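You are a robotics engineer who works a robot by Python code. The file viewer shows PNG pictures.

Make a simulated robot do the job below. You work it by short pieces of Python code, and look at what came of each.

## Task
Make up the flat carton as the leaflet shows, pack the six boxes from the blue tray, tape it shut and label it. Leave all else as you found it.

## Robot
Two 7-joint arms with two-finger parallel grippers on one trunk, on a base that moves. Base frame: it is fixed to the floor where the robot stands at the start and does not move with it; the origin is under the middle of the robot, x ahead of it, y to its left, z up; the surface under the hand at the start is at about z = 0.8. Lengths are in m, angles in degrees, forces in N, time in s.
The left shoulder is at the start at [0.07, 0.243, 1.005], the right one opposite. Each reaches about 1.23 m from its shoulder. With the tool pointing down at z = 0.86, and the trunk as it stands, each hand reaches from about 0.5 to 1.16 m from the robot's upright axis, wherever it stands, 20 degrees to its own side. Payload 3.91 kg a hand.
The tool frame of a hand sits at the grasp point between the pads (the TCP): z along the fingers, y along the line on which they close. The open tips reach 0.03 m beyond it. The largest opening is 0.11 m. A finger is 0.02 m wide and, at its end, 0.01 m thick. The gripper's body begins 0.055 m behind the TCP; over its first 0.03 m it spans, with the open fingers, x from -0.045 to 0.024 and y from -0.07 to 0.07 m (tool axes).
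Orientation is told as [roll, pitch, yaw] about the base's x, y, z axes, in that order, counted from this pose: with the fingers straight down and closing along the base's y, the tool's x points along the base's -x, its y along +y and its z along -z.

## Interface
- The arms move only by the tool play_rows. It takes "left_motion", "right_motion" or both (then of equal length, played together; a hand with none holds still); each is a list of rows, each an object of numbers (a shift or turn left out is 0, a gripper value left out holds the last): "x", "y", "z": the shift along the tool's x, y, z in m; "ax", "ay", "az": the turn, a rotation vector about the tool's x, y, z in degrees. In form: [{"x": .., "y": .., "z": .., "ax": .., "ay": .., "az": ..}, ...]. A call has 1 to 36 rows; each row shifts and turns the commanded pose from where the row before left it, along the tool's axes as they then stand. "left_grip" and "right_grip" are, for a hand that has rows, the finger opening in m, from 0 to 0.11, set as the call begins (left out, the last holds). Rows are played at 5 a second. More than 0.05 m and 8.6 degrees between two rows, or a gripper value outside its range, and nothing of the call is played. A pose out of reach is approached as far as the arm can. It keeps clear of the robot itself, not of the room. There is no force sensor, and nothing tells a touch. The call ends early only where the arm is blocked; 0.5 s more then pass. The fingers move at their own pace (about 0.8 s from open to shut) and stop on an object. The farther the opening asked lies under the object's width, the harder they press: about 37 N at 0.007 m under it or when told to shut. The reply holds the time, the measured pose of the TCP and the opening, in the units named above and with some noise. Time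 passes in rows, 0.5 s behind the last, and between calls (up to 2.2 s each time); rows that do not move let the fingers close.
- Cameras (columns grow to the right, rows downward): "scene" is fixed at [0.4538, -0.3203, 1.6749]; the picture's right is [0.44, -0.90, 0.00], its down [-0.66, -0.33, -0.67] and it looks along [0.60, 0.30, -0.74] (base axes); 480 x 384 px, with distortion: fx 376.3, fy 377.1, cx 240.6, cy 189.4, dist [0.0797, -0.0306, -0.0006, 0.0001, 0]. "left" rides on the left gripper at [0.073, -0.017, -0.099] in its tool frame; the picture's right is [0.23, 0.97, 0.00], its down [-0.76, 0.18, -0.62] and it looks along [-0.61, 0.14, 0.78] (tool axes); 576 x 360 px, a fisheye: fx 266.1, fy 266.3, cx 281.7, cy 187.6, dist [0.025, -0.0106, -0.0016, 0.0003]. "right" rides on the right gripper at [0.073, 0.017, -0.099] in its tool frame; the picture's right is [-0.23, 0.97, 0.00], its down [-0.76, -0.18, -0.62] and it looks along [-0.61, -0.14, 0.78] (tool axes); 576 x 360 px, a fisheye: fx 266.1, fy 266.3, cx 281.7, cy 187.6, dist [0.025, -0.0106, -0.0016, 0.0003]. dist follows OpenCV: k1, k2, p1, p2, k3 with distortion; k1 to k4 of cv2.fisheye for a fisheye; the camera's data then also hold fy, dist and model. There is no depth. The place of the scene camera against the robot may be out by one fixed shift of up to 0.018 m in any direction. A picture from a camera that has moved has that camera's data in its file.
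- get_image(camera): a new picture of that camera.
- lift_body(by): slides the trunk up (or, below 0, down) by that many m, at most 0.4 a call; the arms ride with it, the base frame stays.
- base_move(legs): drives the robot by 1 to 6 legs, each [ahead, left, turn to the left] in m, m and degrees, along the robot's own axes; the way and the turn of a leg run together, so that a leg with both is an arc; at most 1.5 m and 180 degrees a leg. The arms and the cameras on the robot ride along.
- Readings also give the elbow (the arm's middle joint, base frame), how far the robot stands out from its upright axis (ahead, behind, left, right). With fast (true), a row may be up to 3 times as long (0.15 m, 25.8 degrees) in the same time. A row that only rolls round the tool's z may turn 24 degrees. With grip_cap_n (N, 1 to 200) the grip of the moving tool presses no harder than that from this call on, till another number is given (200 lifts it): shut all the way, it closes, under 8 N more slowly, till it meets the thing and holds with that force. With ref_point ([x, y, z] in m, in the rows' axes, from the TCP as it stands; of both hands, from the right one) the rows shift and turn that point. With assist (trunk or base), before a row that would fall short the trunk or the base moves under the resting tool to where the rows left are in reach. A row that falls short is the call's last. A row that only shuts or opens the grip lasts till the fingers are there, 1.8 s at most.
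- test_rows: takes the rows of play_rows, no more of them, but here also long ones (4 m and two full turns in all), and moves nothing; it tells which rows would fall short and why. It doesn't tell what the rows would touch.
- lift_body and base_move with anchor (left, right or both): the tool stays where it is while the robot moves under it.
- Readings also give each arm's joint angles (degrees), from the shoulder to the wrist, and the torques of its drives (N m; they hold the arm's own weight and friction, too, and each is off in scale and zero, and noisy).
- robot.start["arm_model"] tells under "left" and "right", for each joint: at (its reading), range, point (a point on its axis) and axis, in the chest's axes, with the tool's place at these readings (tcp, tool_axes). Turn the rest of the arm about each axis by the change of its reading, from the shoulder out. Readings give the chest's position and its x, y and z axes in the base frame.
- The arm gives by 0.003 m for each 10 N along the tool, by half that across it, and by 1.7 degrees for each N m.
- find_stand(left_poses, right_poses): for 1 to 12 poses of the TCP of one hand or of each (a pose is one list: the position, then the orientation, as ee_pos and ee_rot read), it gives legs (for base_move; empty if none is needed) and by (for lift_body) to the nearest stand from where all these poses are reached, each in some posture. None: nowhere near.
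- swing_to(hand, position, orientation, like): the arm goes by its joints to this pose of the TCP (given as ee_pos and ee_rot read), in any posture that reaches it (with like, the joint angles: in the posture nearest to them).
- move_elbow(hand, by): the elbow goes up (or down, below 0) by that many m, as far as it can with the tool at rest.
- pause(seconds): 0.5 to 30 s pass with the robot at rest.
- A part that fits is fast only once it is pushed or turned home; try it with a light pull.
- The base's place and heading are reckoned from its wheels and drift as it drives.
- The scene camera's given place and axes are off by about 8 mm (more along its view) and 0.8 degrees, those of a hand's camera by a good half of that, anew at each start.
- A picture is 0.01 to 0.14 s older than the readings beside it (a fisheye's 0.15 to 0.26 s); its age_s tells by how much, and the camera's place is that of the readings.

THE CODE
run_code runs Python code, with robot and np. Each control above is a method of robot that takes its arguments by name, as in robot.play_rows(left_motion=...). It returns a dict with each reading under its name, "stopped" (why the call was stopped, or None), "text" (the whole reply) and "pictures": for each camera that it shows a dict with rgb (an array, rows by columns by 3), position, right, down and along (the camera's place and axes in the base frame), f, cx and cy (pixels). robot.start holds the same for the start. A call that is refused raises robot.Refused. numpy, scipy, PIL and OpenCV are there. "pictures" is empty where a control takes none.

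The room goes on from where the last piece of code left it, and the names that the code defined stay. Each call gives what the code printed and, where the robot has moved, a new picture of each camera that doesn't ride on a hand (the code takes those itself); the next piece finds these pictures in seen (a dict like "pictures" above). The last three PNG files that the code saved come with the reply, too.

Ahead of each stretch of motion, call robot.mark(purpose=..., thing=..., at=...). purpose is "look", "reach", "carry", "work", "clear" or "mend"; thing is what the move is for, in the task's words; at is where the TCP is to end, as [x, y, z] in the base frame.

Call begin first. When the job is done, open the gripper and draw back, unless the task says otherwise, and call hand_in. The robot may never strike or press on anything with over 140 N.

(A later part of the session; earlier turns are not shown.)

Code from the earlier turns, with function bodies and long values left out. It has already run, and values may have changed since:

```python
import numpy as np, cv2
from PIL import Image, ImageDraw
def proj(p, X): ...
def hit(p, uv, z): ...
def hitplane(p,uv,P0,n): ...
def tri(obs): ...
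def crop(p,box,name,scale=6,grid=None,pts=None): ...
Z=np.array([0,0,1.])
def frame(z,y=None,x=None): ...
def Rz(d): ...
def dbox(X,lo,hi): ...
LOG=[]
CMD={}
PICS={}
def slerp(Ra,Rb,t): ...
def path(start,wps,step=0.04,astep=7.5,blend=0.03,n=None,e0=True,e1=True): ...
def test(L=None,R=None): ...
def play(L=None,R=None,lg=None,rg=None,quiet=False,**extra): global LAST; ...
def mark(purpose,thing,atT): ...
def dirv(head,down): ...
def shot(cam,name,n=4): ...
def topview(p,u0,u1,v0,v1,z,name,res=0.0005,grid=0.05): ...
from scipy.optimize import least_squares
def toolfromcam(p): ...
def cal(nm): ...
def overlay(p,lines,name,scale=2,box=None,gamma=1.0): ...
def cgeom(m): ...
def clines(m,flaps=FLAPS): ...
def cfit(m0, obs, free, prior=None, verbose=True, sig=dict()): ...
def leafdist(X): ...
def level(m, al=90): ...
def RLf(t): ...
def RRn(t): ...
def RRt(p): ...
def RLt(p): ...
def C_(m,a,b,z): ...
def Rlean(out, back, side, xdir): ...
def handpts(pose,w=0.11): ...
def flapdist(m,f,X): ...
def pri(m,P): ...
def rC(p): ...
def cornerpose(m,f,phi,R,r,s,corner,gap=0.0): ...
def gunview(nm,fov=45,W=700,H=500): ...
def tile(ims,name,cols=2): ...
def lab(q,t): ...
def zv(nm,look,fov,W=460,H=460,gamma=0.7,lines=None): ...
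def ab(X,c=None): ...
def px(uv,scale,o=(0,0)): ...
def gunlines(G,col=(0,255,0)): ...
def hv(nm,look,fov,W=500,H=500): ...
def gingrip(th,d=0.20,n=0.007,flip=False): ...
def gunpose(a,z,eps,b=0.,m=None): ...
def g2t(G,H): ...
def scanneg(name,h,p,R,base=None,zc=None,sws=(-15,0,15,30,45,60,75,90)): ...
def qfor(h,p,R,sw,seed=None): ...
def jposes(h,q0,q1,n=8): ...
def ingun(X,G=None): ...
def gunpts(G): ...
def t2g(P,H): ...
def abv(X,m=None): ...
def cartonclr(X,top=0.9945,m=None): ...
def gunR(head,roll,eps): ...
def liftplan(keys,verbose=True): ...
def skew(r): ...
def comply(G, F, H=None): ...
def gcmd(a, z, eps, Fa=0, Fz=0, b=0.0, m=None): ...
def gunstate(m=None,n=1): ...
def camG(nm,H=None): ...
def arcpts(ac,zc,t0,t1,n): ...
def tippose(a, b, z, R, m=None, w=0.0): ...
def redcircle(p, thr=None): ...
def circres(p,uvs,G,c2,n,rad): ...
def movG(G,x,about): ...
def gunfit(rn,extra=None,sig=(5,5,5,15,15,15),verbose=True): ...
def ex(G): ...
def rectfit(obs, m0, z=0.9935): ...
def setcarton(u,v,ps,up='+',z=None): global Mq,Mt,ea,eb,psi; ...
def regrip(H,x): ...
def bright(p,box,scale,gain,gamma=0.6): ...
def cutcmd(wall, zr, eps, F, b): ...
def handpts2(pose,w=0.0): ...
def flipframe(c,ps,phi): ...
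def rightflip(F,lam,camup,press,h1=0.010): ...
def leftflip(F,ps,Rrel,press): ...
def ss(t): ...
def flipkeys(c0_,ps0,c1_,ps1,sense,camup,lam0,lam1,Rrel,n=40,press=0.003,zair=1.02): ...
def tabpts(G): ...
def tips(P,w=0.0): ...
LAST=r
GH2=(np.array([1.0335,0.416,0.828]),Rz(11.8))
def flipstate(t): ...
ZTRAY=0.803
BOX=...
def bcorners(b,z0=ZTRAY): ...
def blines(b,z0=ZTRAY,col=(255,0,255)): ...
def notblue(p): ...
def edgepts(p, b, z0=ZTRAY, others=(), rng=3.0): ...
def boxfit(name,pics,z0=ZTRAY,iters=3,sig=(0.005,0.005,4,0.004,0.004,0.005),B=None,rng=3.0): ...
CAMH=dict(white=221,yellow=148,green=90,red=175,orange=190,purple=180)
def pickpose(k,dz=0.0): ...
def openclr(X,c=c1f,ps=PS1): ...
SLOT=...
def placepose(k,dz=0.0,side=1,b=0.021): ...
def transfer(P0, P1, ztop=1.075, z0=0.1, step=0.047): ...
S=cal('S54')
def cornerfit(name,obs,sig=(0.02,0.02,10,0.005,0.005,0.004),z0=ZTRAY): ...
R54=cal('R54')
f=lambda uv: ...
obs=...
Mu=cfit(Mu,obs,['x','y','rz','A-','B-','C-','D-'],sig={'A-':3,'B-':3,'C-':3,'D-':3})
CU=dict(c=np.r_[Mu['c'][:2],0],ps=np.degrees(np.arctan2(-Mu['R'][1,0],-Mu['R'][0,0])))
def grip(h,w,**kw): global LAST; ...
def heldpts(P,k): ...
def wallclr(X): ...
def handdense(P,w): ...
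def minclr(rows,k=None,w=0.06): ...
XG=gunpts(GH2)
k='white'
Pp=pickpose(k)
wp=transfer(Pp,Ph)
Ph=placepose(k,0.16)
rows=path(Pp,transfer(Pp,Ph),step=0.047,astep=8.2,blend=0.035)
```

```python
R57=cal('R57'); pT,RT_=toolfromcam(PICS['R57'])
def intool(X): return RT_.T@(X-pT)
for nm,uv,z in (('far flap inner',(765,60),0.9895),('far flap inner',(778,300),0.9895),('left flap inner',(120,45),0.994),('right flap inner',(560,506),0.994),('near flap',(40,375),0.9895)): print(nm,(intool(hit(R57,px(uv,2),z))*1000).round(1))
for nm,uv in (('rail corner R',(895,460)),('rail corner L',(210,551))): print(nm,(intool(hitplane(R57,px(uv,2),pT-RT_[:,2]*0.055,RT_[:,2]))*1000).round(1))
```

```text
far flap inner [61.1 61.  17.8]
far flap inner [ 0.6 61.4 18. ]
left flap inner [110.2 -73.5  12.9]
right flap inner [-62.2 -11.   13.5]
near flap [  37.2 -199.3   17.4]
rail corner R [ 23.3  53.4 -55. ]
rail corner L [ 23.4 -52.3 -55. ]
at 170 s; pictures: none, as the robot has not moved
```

```python
SLOT.update(white=(0.065,0.8075),yellow=(-0.065,0.8075),green=(0.0,0.8035))
Pl=placepose('white'); rows=path(CMD['right'],[Pl],step=0.04)
mark('carry','white box',Pl[0]); play(R=rows)
shot('right','R58'); shot('scene','S58')
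grip('right',0.068)
k='yellow'; Pp=pickpose(k); Ph=pickpose(k,0.06)
wp=transfer(Pp,Pl,ztop=1.055)[::-1][1:-1]+[Ph]; rows=path(Pl,wp,step=0.047,astep=8.2,blend=0.035); minclr(rows,None,0.068); test(R=rows)
overlay(cal('R58'),[],'r.png',scale=2,gamma=0.6)
```

```text
t 172.4 stopped: None
  right p [0.9252 0.6962 0.8502] z [ 0. -0. -1.] w 0.0496  err [ 1.8 -2.6  1. ] mm [-0.  -0.1  0.2] deg
     q [ 56.8  10.7 -77.   56.9  58.7 -76.9 133.5] sw 69 elbow [0.79 0.22 1.18] tau [39.41, -0.81, 13.08, 7.8, -0.09, 0.24, 0.04]
right width 0.0684 t None
clear: carton 0.006 gun 0.128 leaflet 0.049 wall 0.045
predict right n 19 ikerr 0.0001 margin 24 (j6) {'shelf': np.float64(0.322), 'table': np.float64(0.209), 'wall': np.float64(0.062)} q_end [ 55.  47. -71.  63.  72. -73.  80.] sw 85
every row is in reach
at 173 s; pictures: scene, r.png
```

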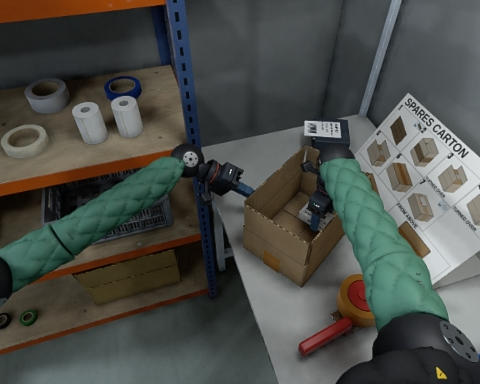

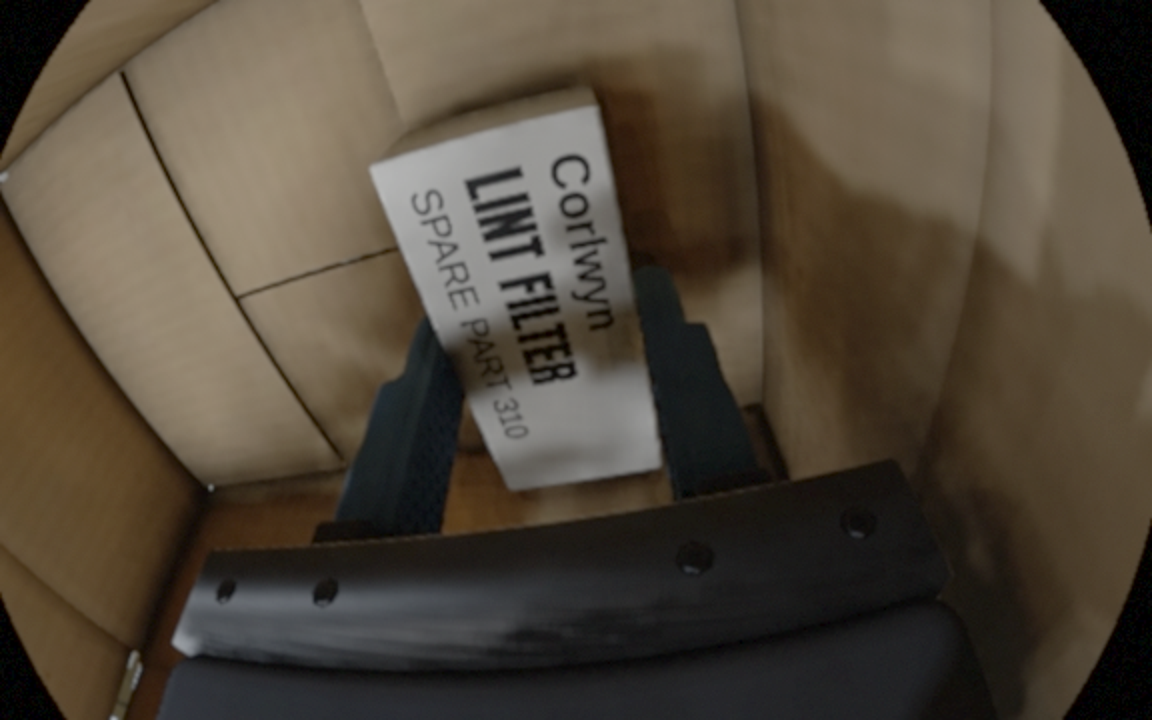

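```python
mark('reach','yellow box',Pp[0]); play(R=rows)
shot('right','R59',6); shot('scene','S59',8)
rest=lambda *ks: sum([blines(BOX[k]) for k in ks],[])
overlay(cal('R59'),rest('yellow','red','orange','purple','green'),'r.png',scale=2,gamma=0.7)
overlay(cal('S59'),clines(Mu,['A-','B-','C-','D-']),'s.png',scale=5,box=(215,110,405,300),gamma=0.6)
```

```text
t 177.8 stopped: None
  right p [1.1998 0.2252 0.9005] z [-0.  0. -1.] w 0.0684  err [ 1.9 -1.7  1.3] mm [ 0.2  0.1 -0.2] deg
     q [ 55.   48.1 -70.7  65.2  72.2 -73.1  81. ] sw 84 elbow [ 0.85 -0.11  1.25] tau [32.07, 21.15, 14.34, 3.26, -0.11, 0.07, -0.04]
at 178 s; pictures: scene, r.png, s.png
```

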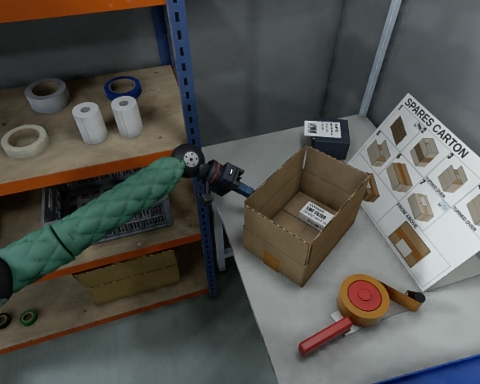

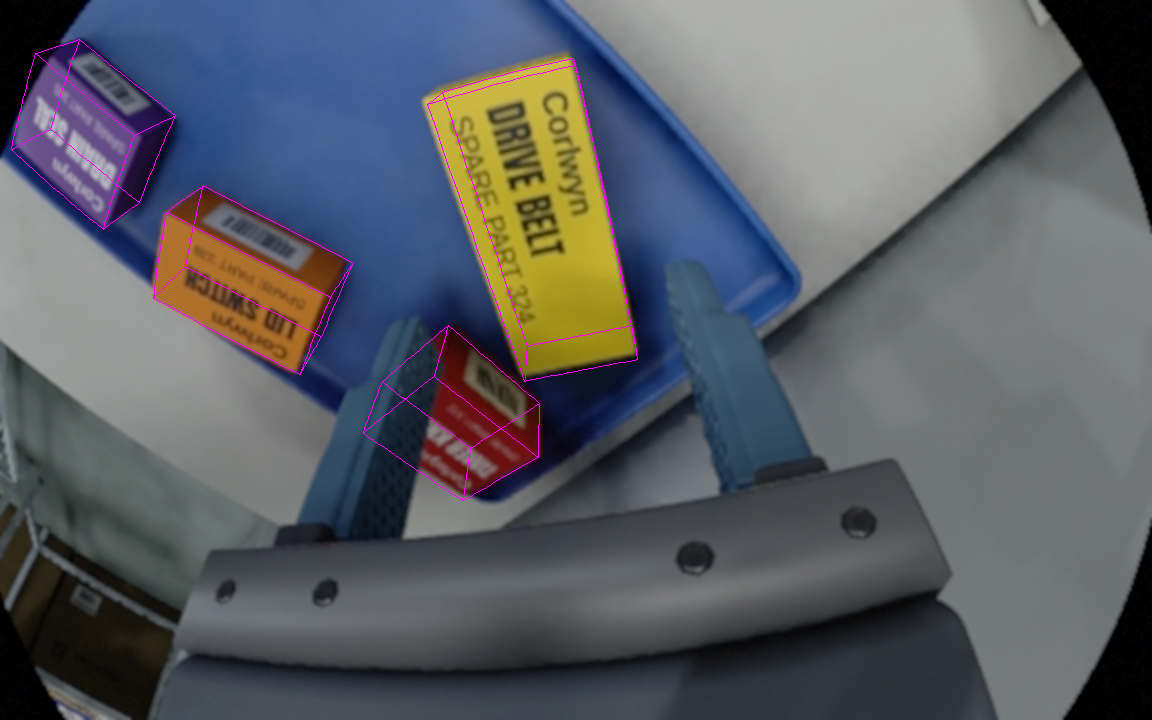

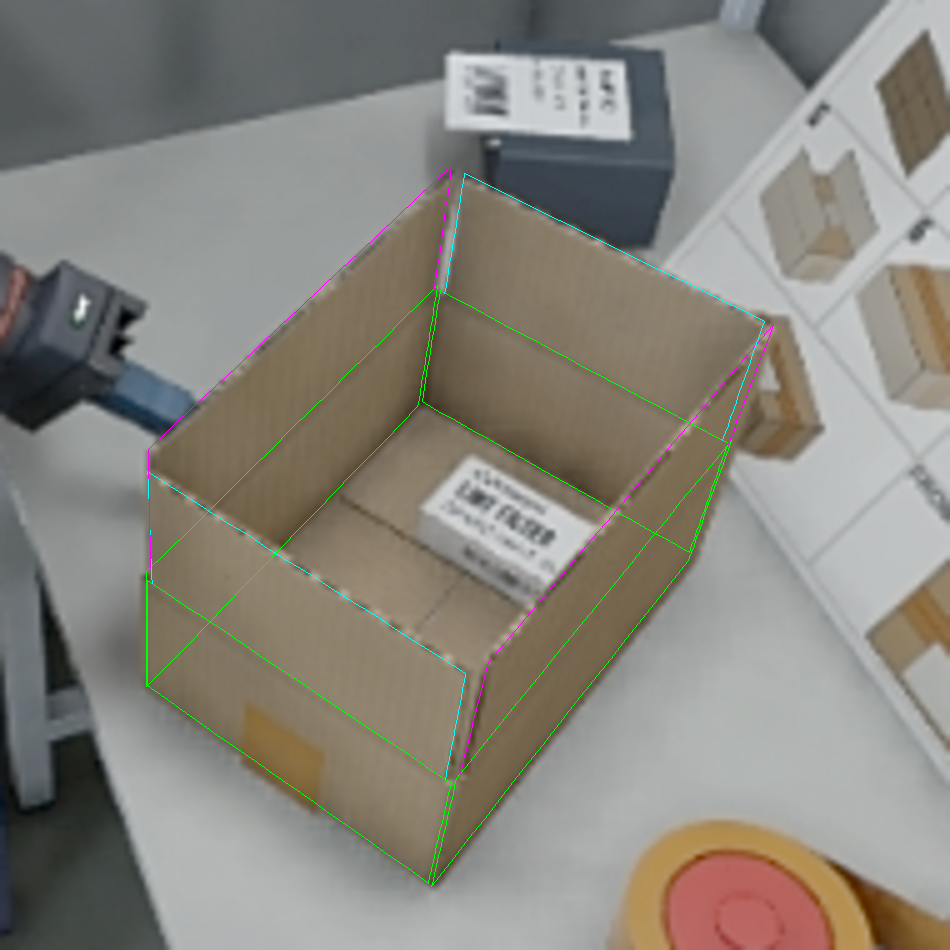

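```python
def pickpose(k,dz=0.0):
    b=BOX[k]; h=b[2]+180*round((CAMH[k]-b[2])/180); z=ZTRAY+b[5]+(0.0155 if k=='yellow' else 0.012)
    return np.array([b[0],b[1],z+dz]),frame(-Z,x=dirv(h,0))
BOX['yellow'][0]-=0.001; BOX['yellow'][1]+=0.0003
k='yellow'; Pp=pickpose(k)
play(R=path(CMD['right'],[Pp],step=0.03)); r=grip('right',0.0)
assert 0.043<r['right_gripper_width']<0.051
Pl=placepose(k,b=0.019); rows=path(Pp,transfer(Pp,Pl),step=0.047,astep=8.2,blend=0.03); minclr(rows,k); test(R=rows)
shot('right','R60'); overlay(cal('R60'),rest('yellow'),'r.png',scale=2,gamma=0.7)
```

```text
t 178.7 stopped: None
  right p [1.1976 0.226  0.8442] z [-0.  0. -1.] w 0.0684  err [ 0.6 -1.2  1.5] mm [ 0.2  0.1 -0.2] deg
     q [ 53.   45.1 -71.8  59.8  72.1 -69.1  78.9] sw 86 elbow [ 0.84 -0.09  1.23] tau [32.91, 22.46, 13.38, 3.05, 0.11, 0.05, 0.08]
right width 0.0474 t None
clear: carton 0.006 gun 0.091 leaflet 0.098 wall 0.045
predict right n 21 ikerr 0.0002 margin 19 (j6) {'shelf': np.float64(0.312), 'table': np.float64(0.187), 'wall': np.float64(0.063)} q_end [ 52.  19. -80.  79.  55. -80. 147.] sw 69
every row is in reach
at 180 s; pictures: scene, r.png
```

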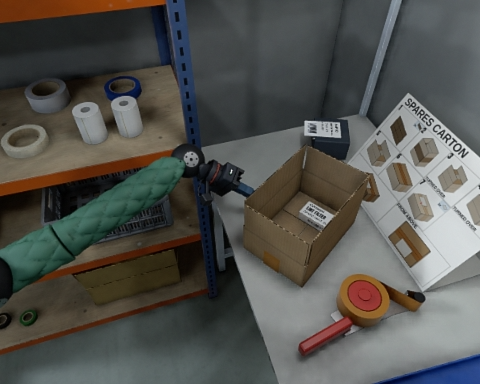

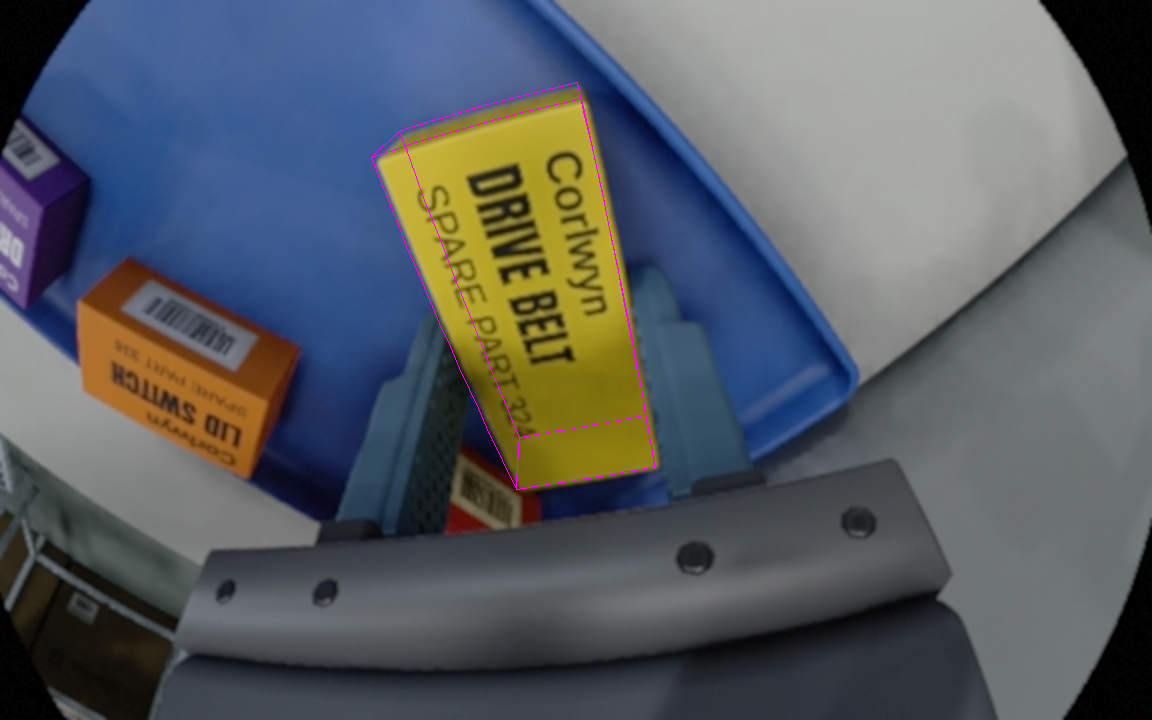

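```python
def carryrows(Pp,Pl,ztop=1.075):
    wp=transfer(Pp,Pl,ztop); top=(wp[-2][0]-Z*0.022,wp[-2][1])
    A=path(Pp,wp[:-1]+[top],step=0.047,astep=8.2,blend=0.03)
    return A+path(top,[Pl],step=0.045,e0=False)
def backrows(Pl,Pp,ztop=1.06):
    wp=transfer(Pp,Pl,ztop)[::-1][1:]
    A=path(Pl,[(wp[0][0]-Z*0.02,wp[0][1])],step=0.047,e1=False)
    return A+path(A[-1],wp+[Pp],step=0.047,astep=8.2,blend=0.03,e0=False)
rows=carryrows(Pp,Pl); minclr(rows,k)
mark('carry','yellow box',Pl[0]); play(R=rows)
shot('right','R61'); grip('right',0.068)
overlay(cal('R61'),[],'r.png',scale=2,gamma=0.6)
k='green'; Pp=pickpose(k); rows=backrows(Pl,Pp); minclr(rows,None,0.068); test(R=rows)
# rim height from the last picture
R60=cal('R60')
X,res=tri([(cal('R59'),px((800,283),2)),(R60,px((857,380),2))]); print('rim corner',X.round(4),res)
X,res=tri([(cal('R37'),px((945,415),2)),(cal('R36'),px((843,436),2))]); print('near-left rim corner',X.round(4),res)
print([hit(cal('R37'),px(u,2),0.818).round(4) for u in ((1050,422),(1050,410))])
```

```text
clear: carton 0.006 gun 0.091 leaflet 0.098 wall 0.045
t 184.8 stopped: None
  right p [0.8161 0.6267 0.8526] z [ 0.  0. -1.] w 0.0471  err [0.1 1.1 5.4] mm [ 0.1 -0.2  0.3] deg
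     q [ 51.4  19.7 -78.9  80.3  54.3 -80.7 147. ] sw 69 elbow [0.8  0.13 1.15] tau [30.45, -0.27, 11.92, 5.91, 0.17, 0.39, -0.01]
right width 0.0682 t None
clear: carton 0.006 gun 0.120 leaflet 0.217 wall 0.381
predict right n 18 ikerr 0.0002 margin 0 (j7) {'shelf': np.float64(0.312), 'table': np.float64(0.194), 'wall': np.float64(0.37)} q_end [ 32.  58. -65. 107.  55. -73. 171.] sw 85
every row is in reach
rim corner [1.2774 0.2844 0.8252] [np.float64(0.00034072704308421516), np.float64(0.00034072704308419727)]
near-left rim corner [0.8334 0.2829 0.7995] [np.float64(0.001878645613045984), np.float64(0.0018786456130461197)]
[array([0.8329, 0.2519, 0.818 ]), array([0.8367, 0.2521, 0.818 ])]
at 187 s; pictures: scene, r.png
```

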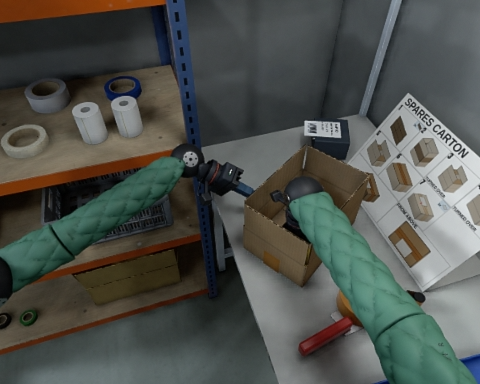

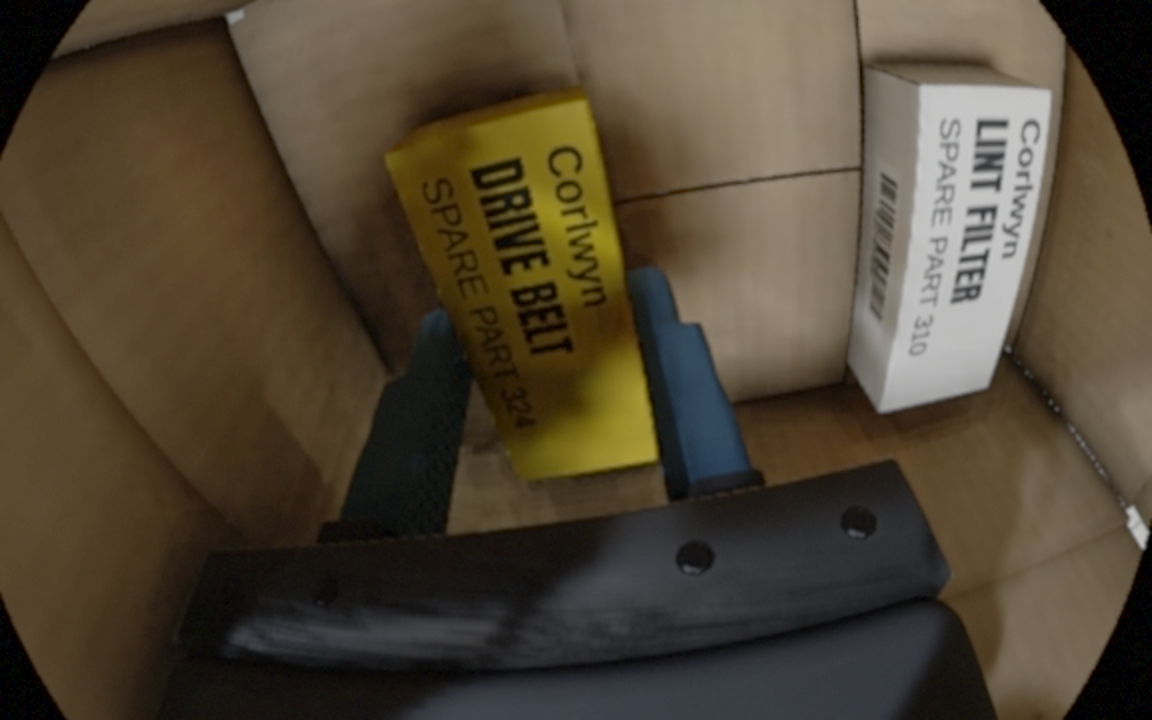

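```python
def rimlines(z): return [([[0.8345,0.08,z],[0.8345,0.283,z],[1.277,0.283,z]],(255,255,0))]
ims=[]
for nm,look,f in (('R37',[0.84,0.25,0.81],40),('L24',[0.84,0.24,0.81],14),('R55',[0.85,0.27,0.81],40),('R26',[0.85,0.27,0.81],16),('L26',[1.0,0.283,0.81],10),('R0',[0.84,0.25,0.81],30)):
    ims.append(zv(nm,np.array(look),f,500,450,lines=rimlines(0.815)+[(rimlines(0.825)[0][0],(255,0,0)),(rimlines(0.80)[0][0],(0,255,0))]))
tile(ims,'a.png',3)
```

```text
at 187 s; pictures: a.png
```

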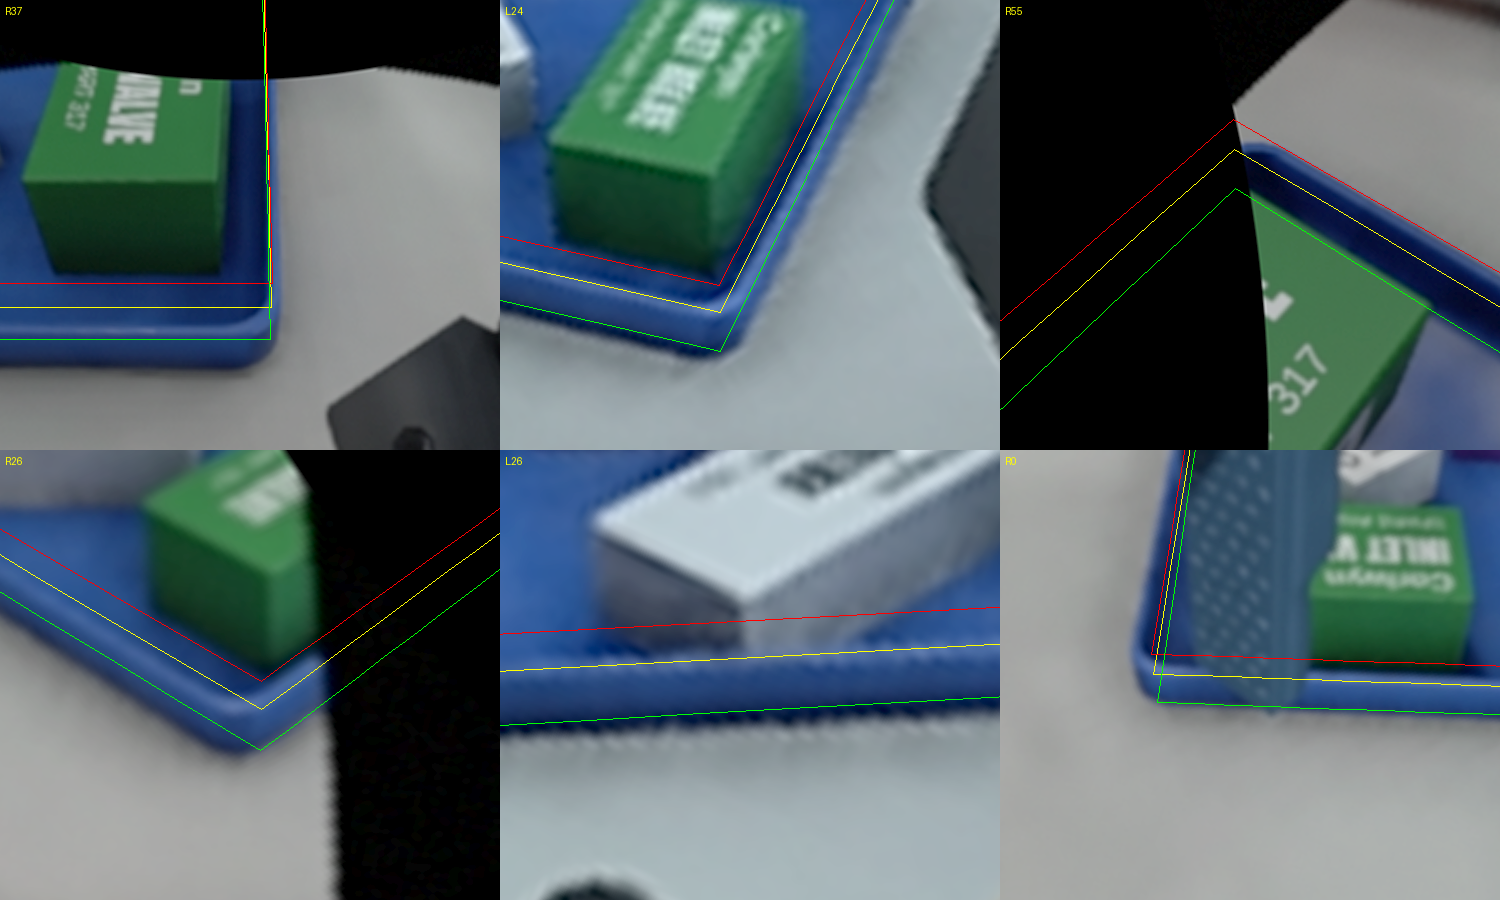

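```python
k='green'; Pp=pickpose(k,0.001); Pp=(Pp[0],Rz(1.5)@Pp[1]); rows=backrows(Pl,Pp)
mark('reach','green box',Pp[0]); play(R=rows)
shot('right','R62'); shot('scene','S62',8)
overlay(cal('R62'),rest('green','purple'),'r.png',scale=2,gamma=0.7)
overlay(cal('S62'),clines(Mu,['A-','B-','C-','D-']),'s.png',scale=5,box=(215,110,405,300),gamma=0.6)
```

```text
t 191.3 stopped: None
  right p [0.874  0.2171 0.8549] z [ 0.  0. -1.] w 0.0682  err [ 1.8 -0.9 -0.1] mm [ 0.2 -0.1 -0. ] deg
     q [ 36.2  59.7 -70.8 108.2  55.4 -71.4 171.5] sw 88 elbow [ 0.77 -0.24  1.23] tau [20.28, 28.25, 14.75, 7.3, -0.07, -0.07, 0.19]
at 191 s; pictures: scene, r.png, s.png
```

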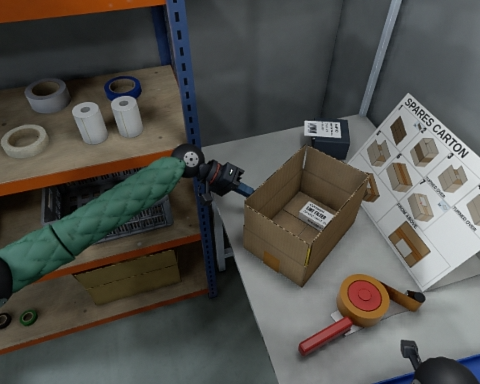

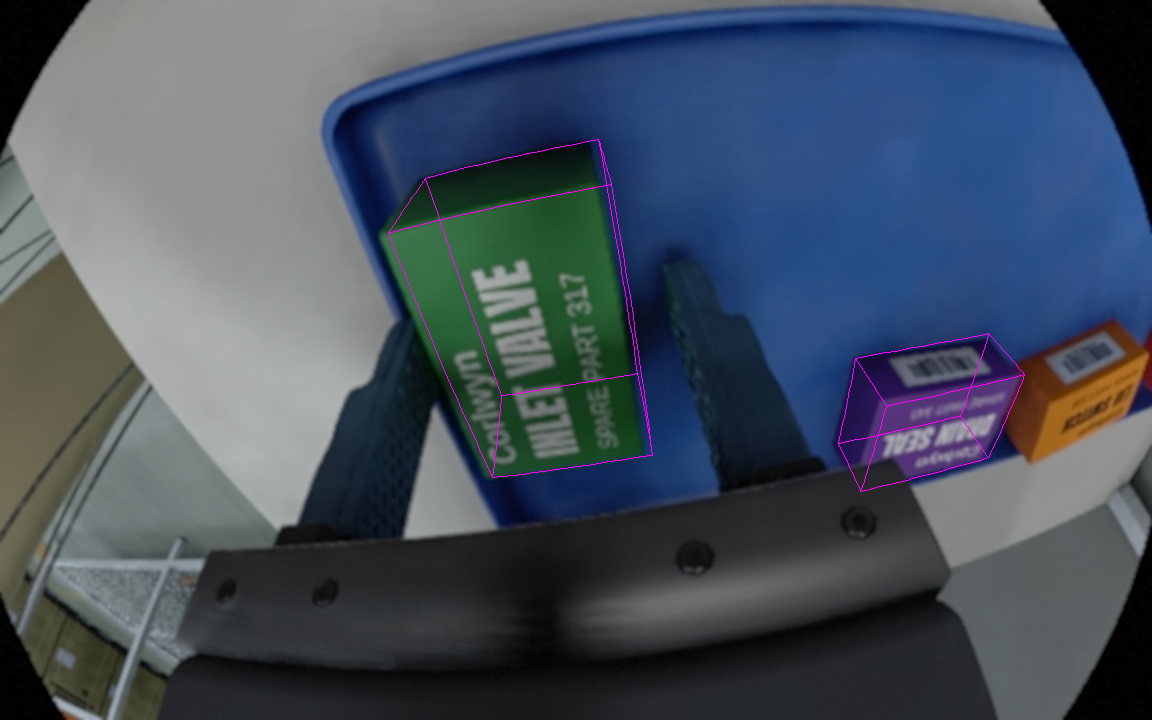

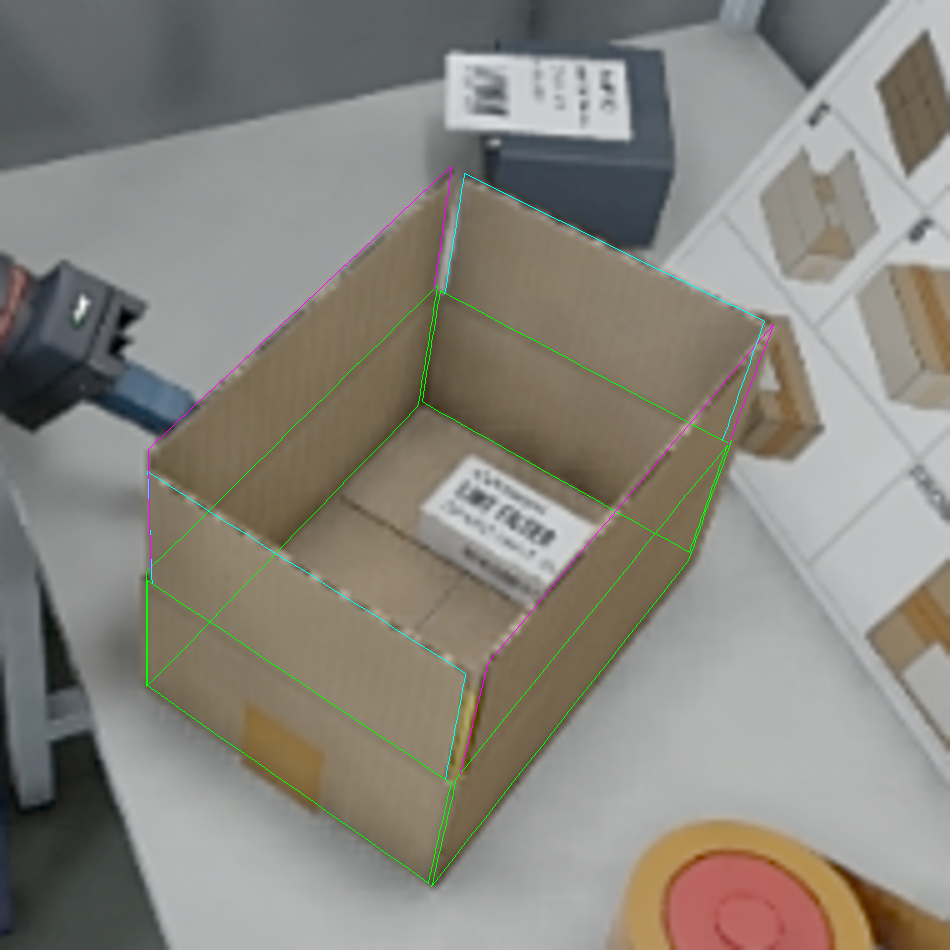

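```python
r=grip('right',0.0,grip_cap_n=20)
assert 0.046<r['right_gripper_width']<0.054
SLOT['green']=(-0.0007,0.8048)
Pl=placepose(k,b=0.019); rows=carryrows(Pp,Pl); minclr(rows,k); test(R=rows)
mark('carry','green box',Pl[0]); play(R=rows)
shot('right','R63'); grip('right',r['right_gripper_width']+0.0065); shot('right','R64')
overlay(cal('R64'),[],'r.png',scale=2,gamma=0.6)
```

```text
right width 0.0496 t None
clear: carton 0.014 gun 0.105 leaflet 0.159 wall 0.369
predict right n 20 ikerr 0.0001 margin 0 (j7) {'shelf': np.float64(0.31), 'table': np.float64(0.196), 'wall': np.float64(0.366)} q_end [ 54.  15. -78.  68.  57. -79. 140.] sw 69
every row is in reach
t 197.8 stopped: None
  right p [0.8705 0.661  0.8582] z [ 0.  0. -1.] w 0.0002  err [ 1.9 -1.6  2.4] mm [ 0.   0.  -0.1] deg
     q [ 54.7  16.1 -78.2  70.5  57.4 -79.5 141.4] sw 69 elbow [0.8  0.17 1.16] tau [36.55, 0.89, 14.31, 8.1, 0.14, 0.18, -0.11]
right width 0.0564 t None
at 199 s; pictures: scene, r.png
```

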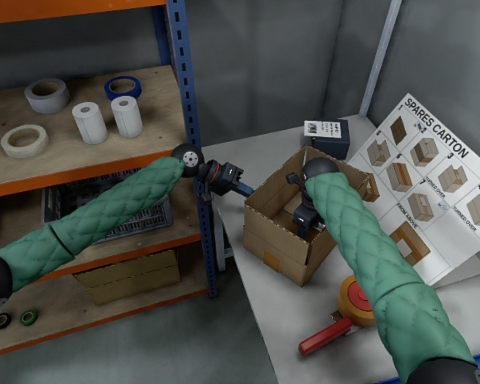

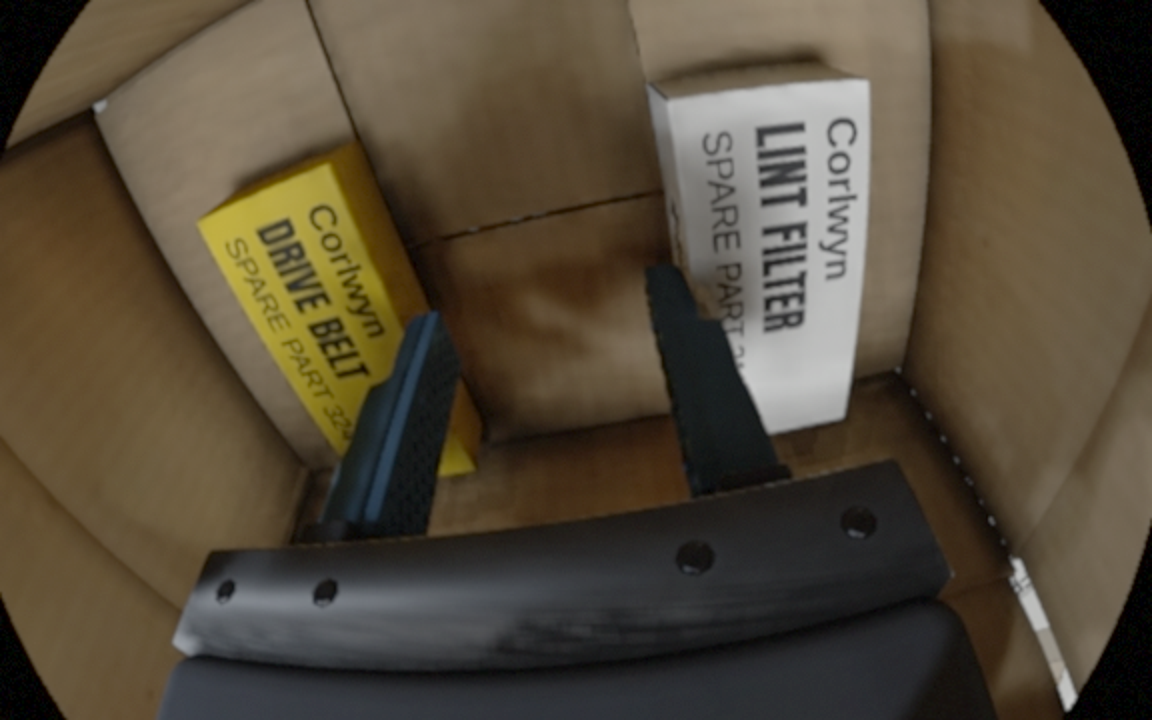

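```python
shot('scene','S64',8); shot('left','L64')
overlay(cal('S64'),[],'s.png',scale=3,gamma=0.7); overlay(cal('L64'),[],'l.png',scale=2,gamma=0.6)
for l in LOG[-6:]: print({k:v for k,v in l.items() if k in ('right_gripper_width','time','t','right_ee_pos')})
```

```text
{'right_ee_pos': [1.1353, -0.2277, 0.8502], 'right_gripper_width': 0.0496}
{'right_ee_pos': [0.9663, -0.746, 0.9005], 'right_gripper_width': 0.0684}
{'right_ee_pos': [0.9654, -0.7438, 0.8442], 'right_gripper_width': 0.0684}
{'right_ee_pos': [1.0108, -0.1924, 0.8526], 'right_gripper_width': 0.0471}
{'right_ee_pos': [0.7435, -0.5081, 0.8549], 'right_gripper_width': 0.0682}
{'right_ee_pos': [1.0726, -0.2102, 0.8582], 'right_gripper_width': 0.0002}
at 199 s; pictures: s.png, l.png
```

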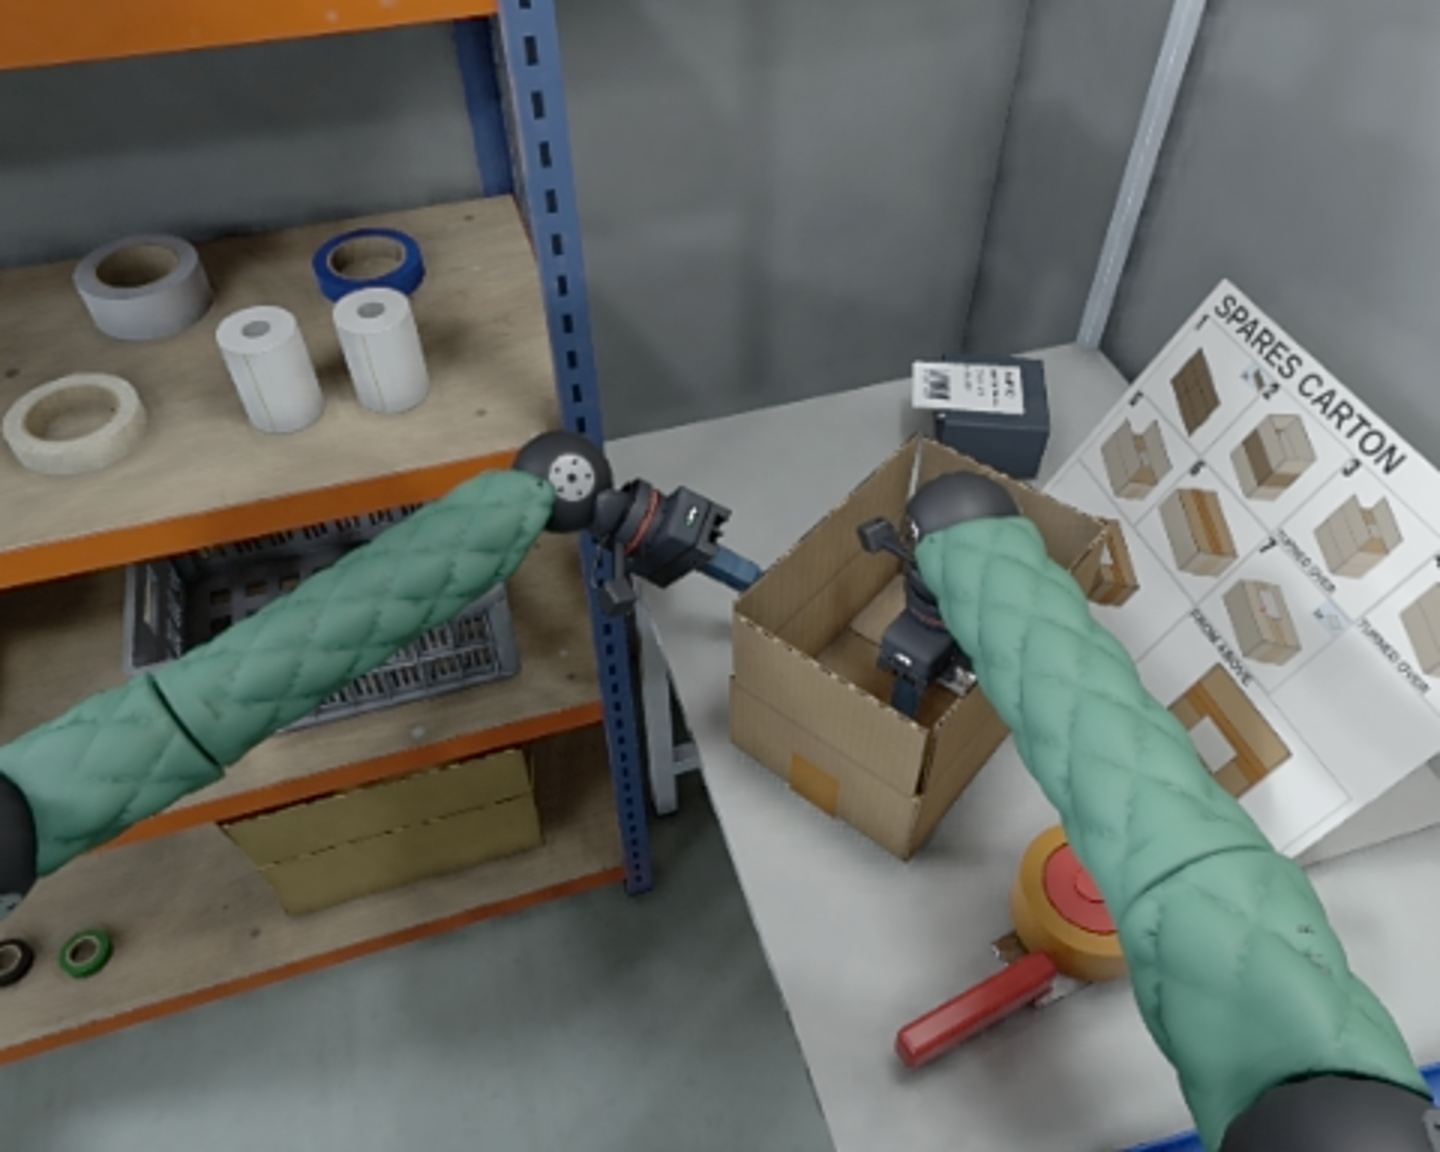

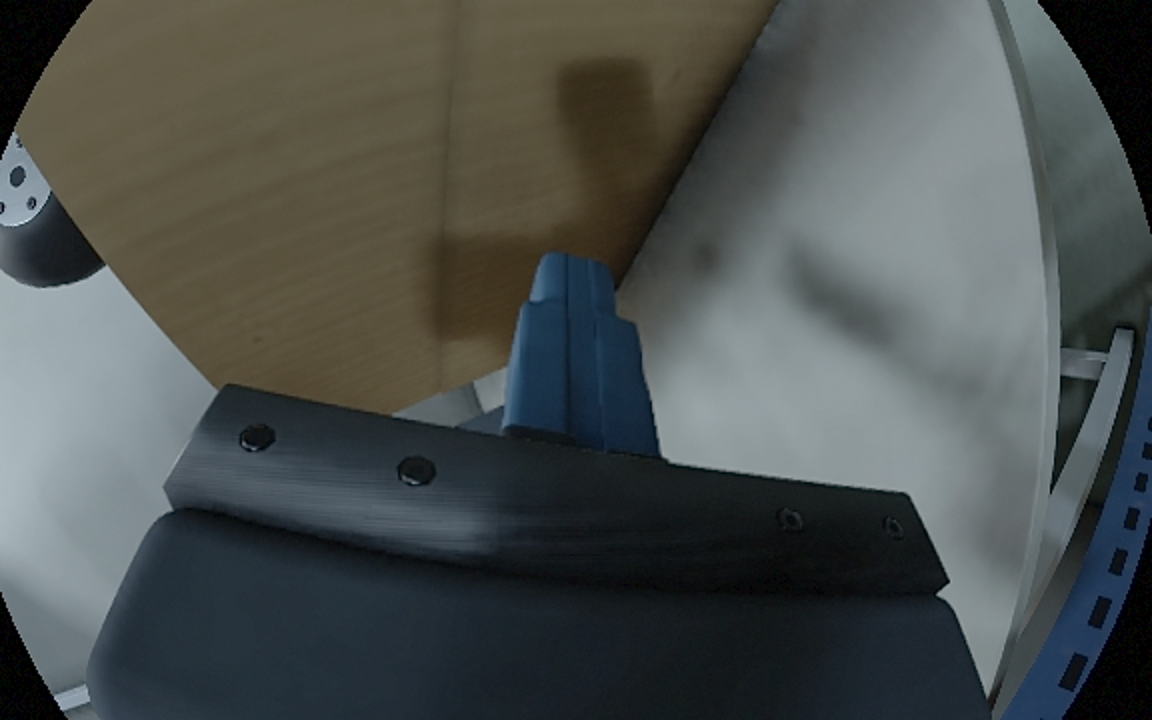

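```python
Ph=pickpose('green',0.13); Ph=(Ph[0],Rz(12)@Ph[1])
wp=[(np.r_[Pl[0][:2],1.06],Pl[1]),(np.r_[Pl[0][:2],1.06]+np.array([0,-0.17,0]),slerp(Pl[1],Ph[1],0.3)),Ph]
A=path(Pl,[(wp[0][0]-Z*0.02,wp[0][1])],step=0.047,e1=False); rows=A+path(A[-1],wp,step=0.047,astep=8.2,blend=0.03,e0=False)
minclr(rows,None,0.056); test(R=rows)
mark('mend','green box',Ph[0]); play(R=rows)
shot('right','R65',6); shot('scene','S65',8)
overlay(cal('R65'),rest('green','purple'),'r.png',scale=2,gamma=0.7); overlay(cal('S65'),gunlines(GH2),'s.png',scale=2,gamma=0.7)
```

```text
clear: carton 0.014 gun 0.128 leaflet 0.170 wall 0.369
predict right n 16 ikerr 0.0002 margin 9 (j7) {'shelf': np.float64(0.31), 'table': np.float64(0.214), 'wall': np.float64(0.367)} q_end [ 43.  65. -69. 117.  63. -79. 163.] sw 87
every row is in reach
t 203.2 stopped: None
  right p [0.8752 0.2172 0.9851] z [ 0.  0. -1.] w 0.0564  err [ 3.  -0.8  1.1] mm [ 0.2 -0.1 -0. ] deg
     q [ 43.3  65.1 -68.7 118.2  62.8 -79.4 163.3] sw 87 elbow [ 0.79 -0.27  1.29] tau [19.79, 26.85, 15.16, 6.18, -0.25, 0.08, 0.21]
at 203 s; pictures: scene, r.png, s.png
```

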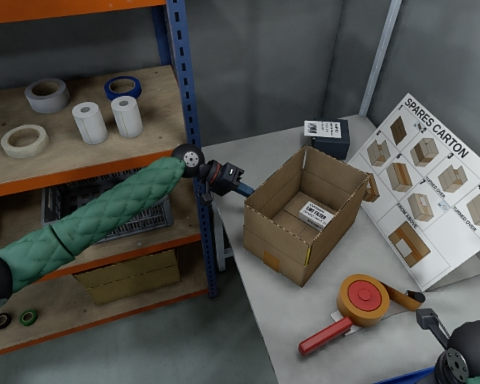

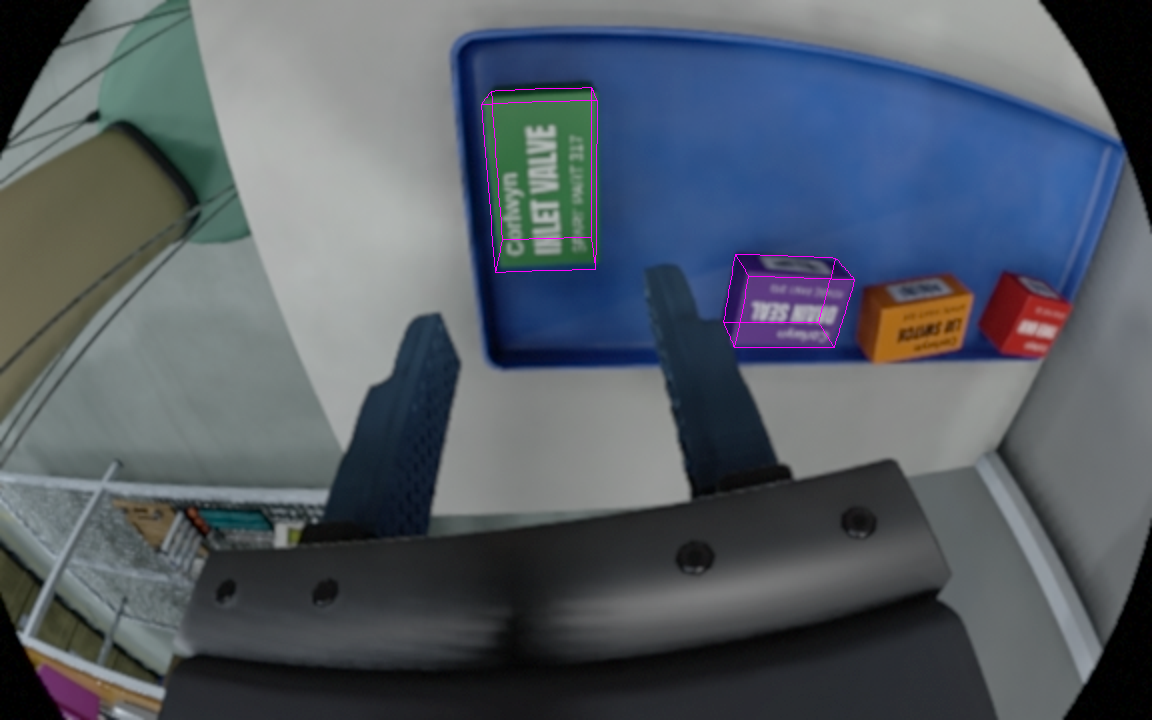

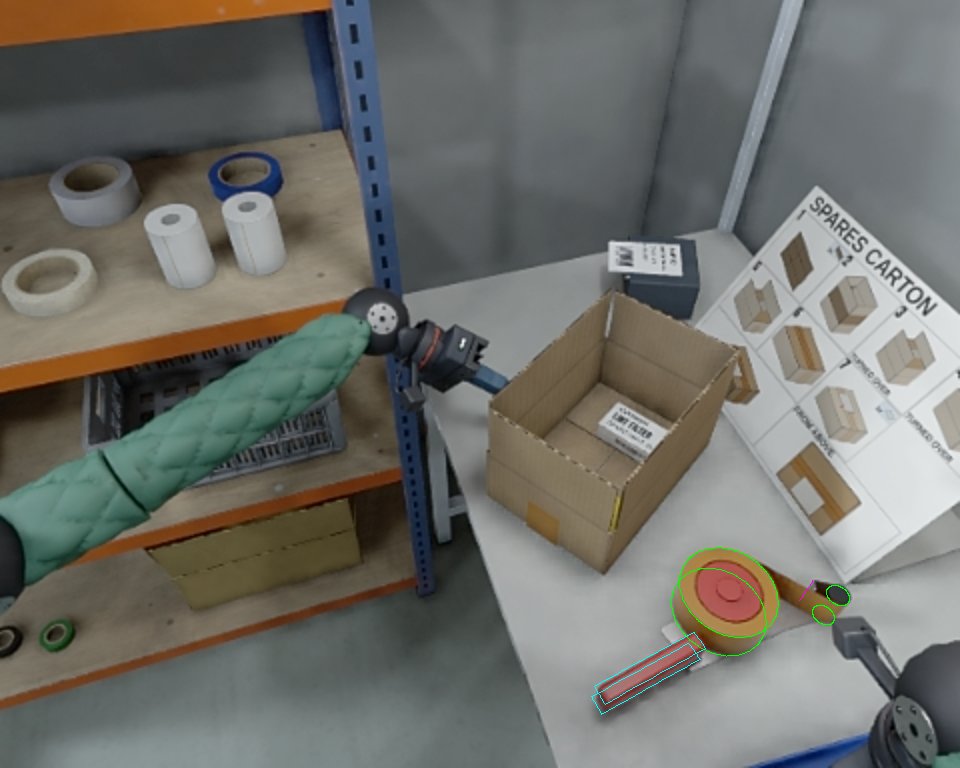

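```python
R65=cal('R65'); crop(R65,(230,30,315,150),'a.png',scale=8,grid=10)
g0=list(BOX['green']); BOX['green']=boxfit('green',[R65],sig=(0.005,0.005,4,0.001,0.001,0.002),rng=3.0)
overlay(R65,rest('green'),'b.png',scale=8,box=(230,30,315,150),gamma=0.7)
# height of the green box against the finger tips in the picture taken at the grasp
R62=cal('R62'); BOXt=dict(BOX); 
BOX['green']=g0; 
cornerfit('green',[(R62,px(u,2),True) for u in ((381,233),(603,183),(644,457),(484,478))]+[(R62,px(u,2),False) for u in ((421,178),(591,140))],sig=(0.02,0.02,10,0.005,0.005,0.006)); BOX['green']=BOXt['green']
```

```text
green [ 0.8728  0.2154 90.6651  0.0838  0.0519  0.0275] n [34] med 0.34
green [ 0.8701  0.2186 88.8138  0.0841  0.0497  0.0393] [4, 7, 6, 5, 0, 3] rms 0.44
at 203 s; pictures: a.png, b.png
```

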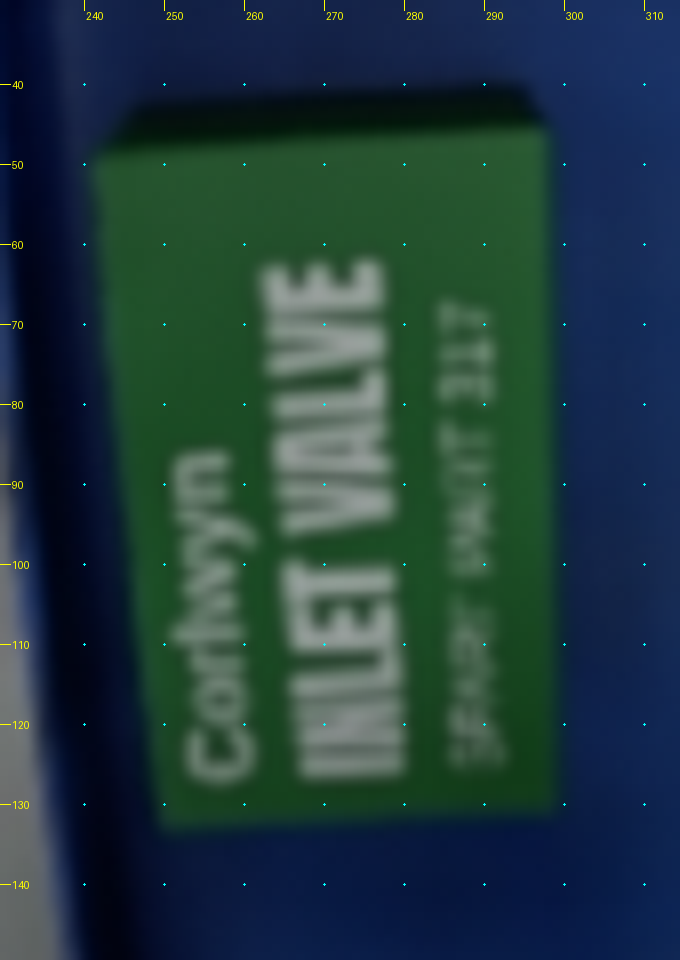

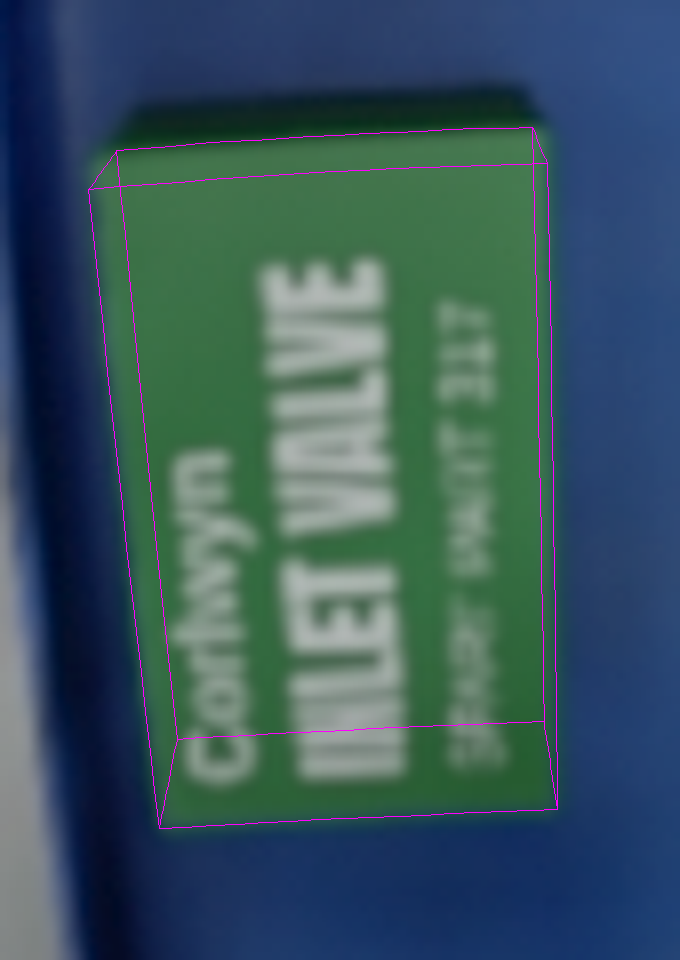

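```python
BOX['green']=[0.872,0.219,90,0.0841,0.0497,0.0393]
cornerfit('green',[(R65,u,True) for u in ((241,49),(298,45.3),(299,131),(249.5,133.3))]+[(R65,u,False) for u in ((246,42.5),(295,40))],sig=(0.02,0.02,10,0.001,0.001,0.001))
ims=[topview(cal(n),0.95,1.30,0.04,0.20,0.818,None,res=0.0004,grid=0.02) for n in ('R54','R59','R65','R3')]
ims=[Image.fromarray(((np.asarray(i)/255.)**0.6*255).astype(np.uint8)) for i in ims]
tile(ims,'a.png',4)
```

```text
green [ 0.8734  0.2212 90.4673  0.0841  0.0491  0.0392] [4, 7, 6, 5, 0, 3] rms 0.25
at 203 s; pictures: a.png
```

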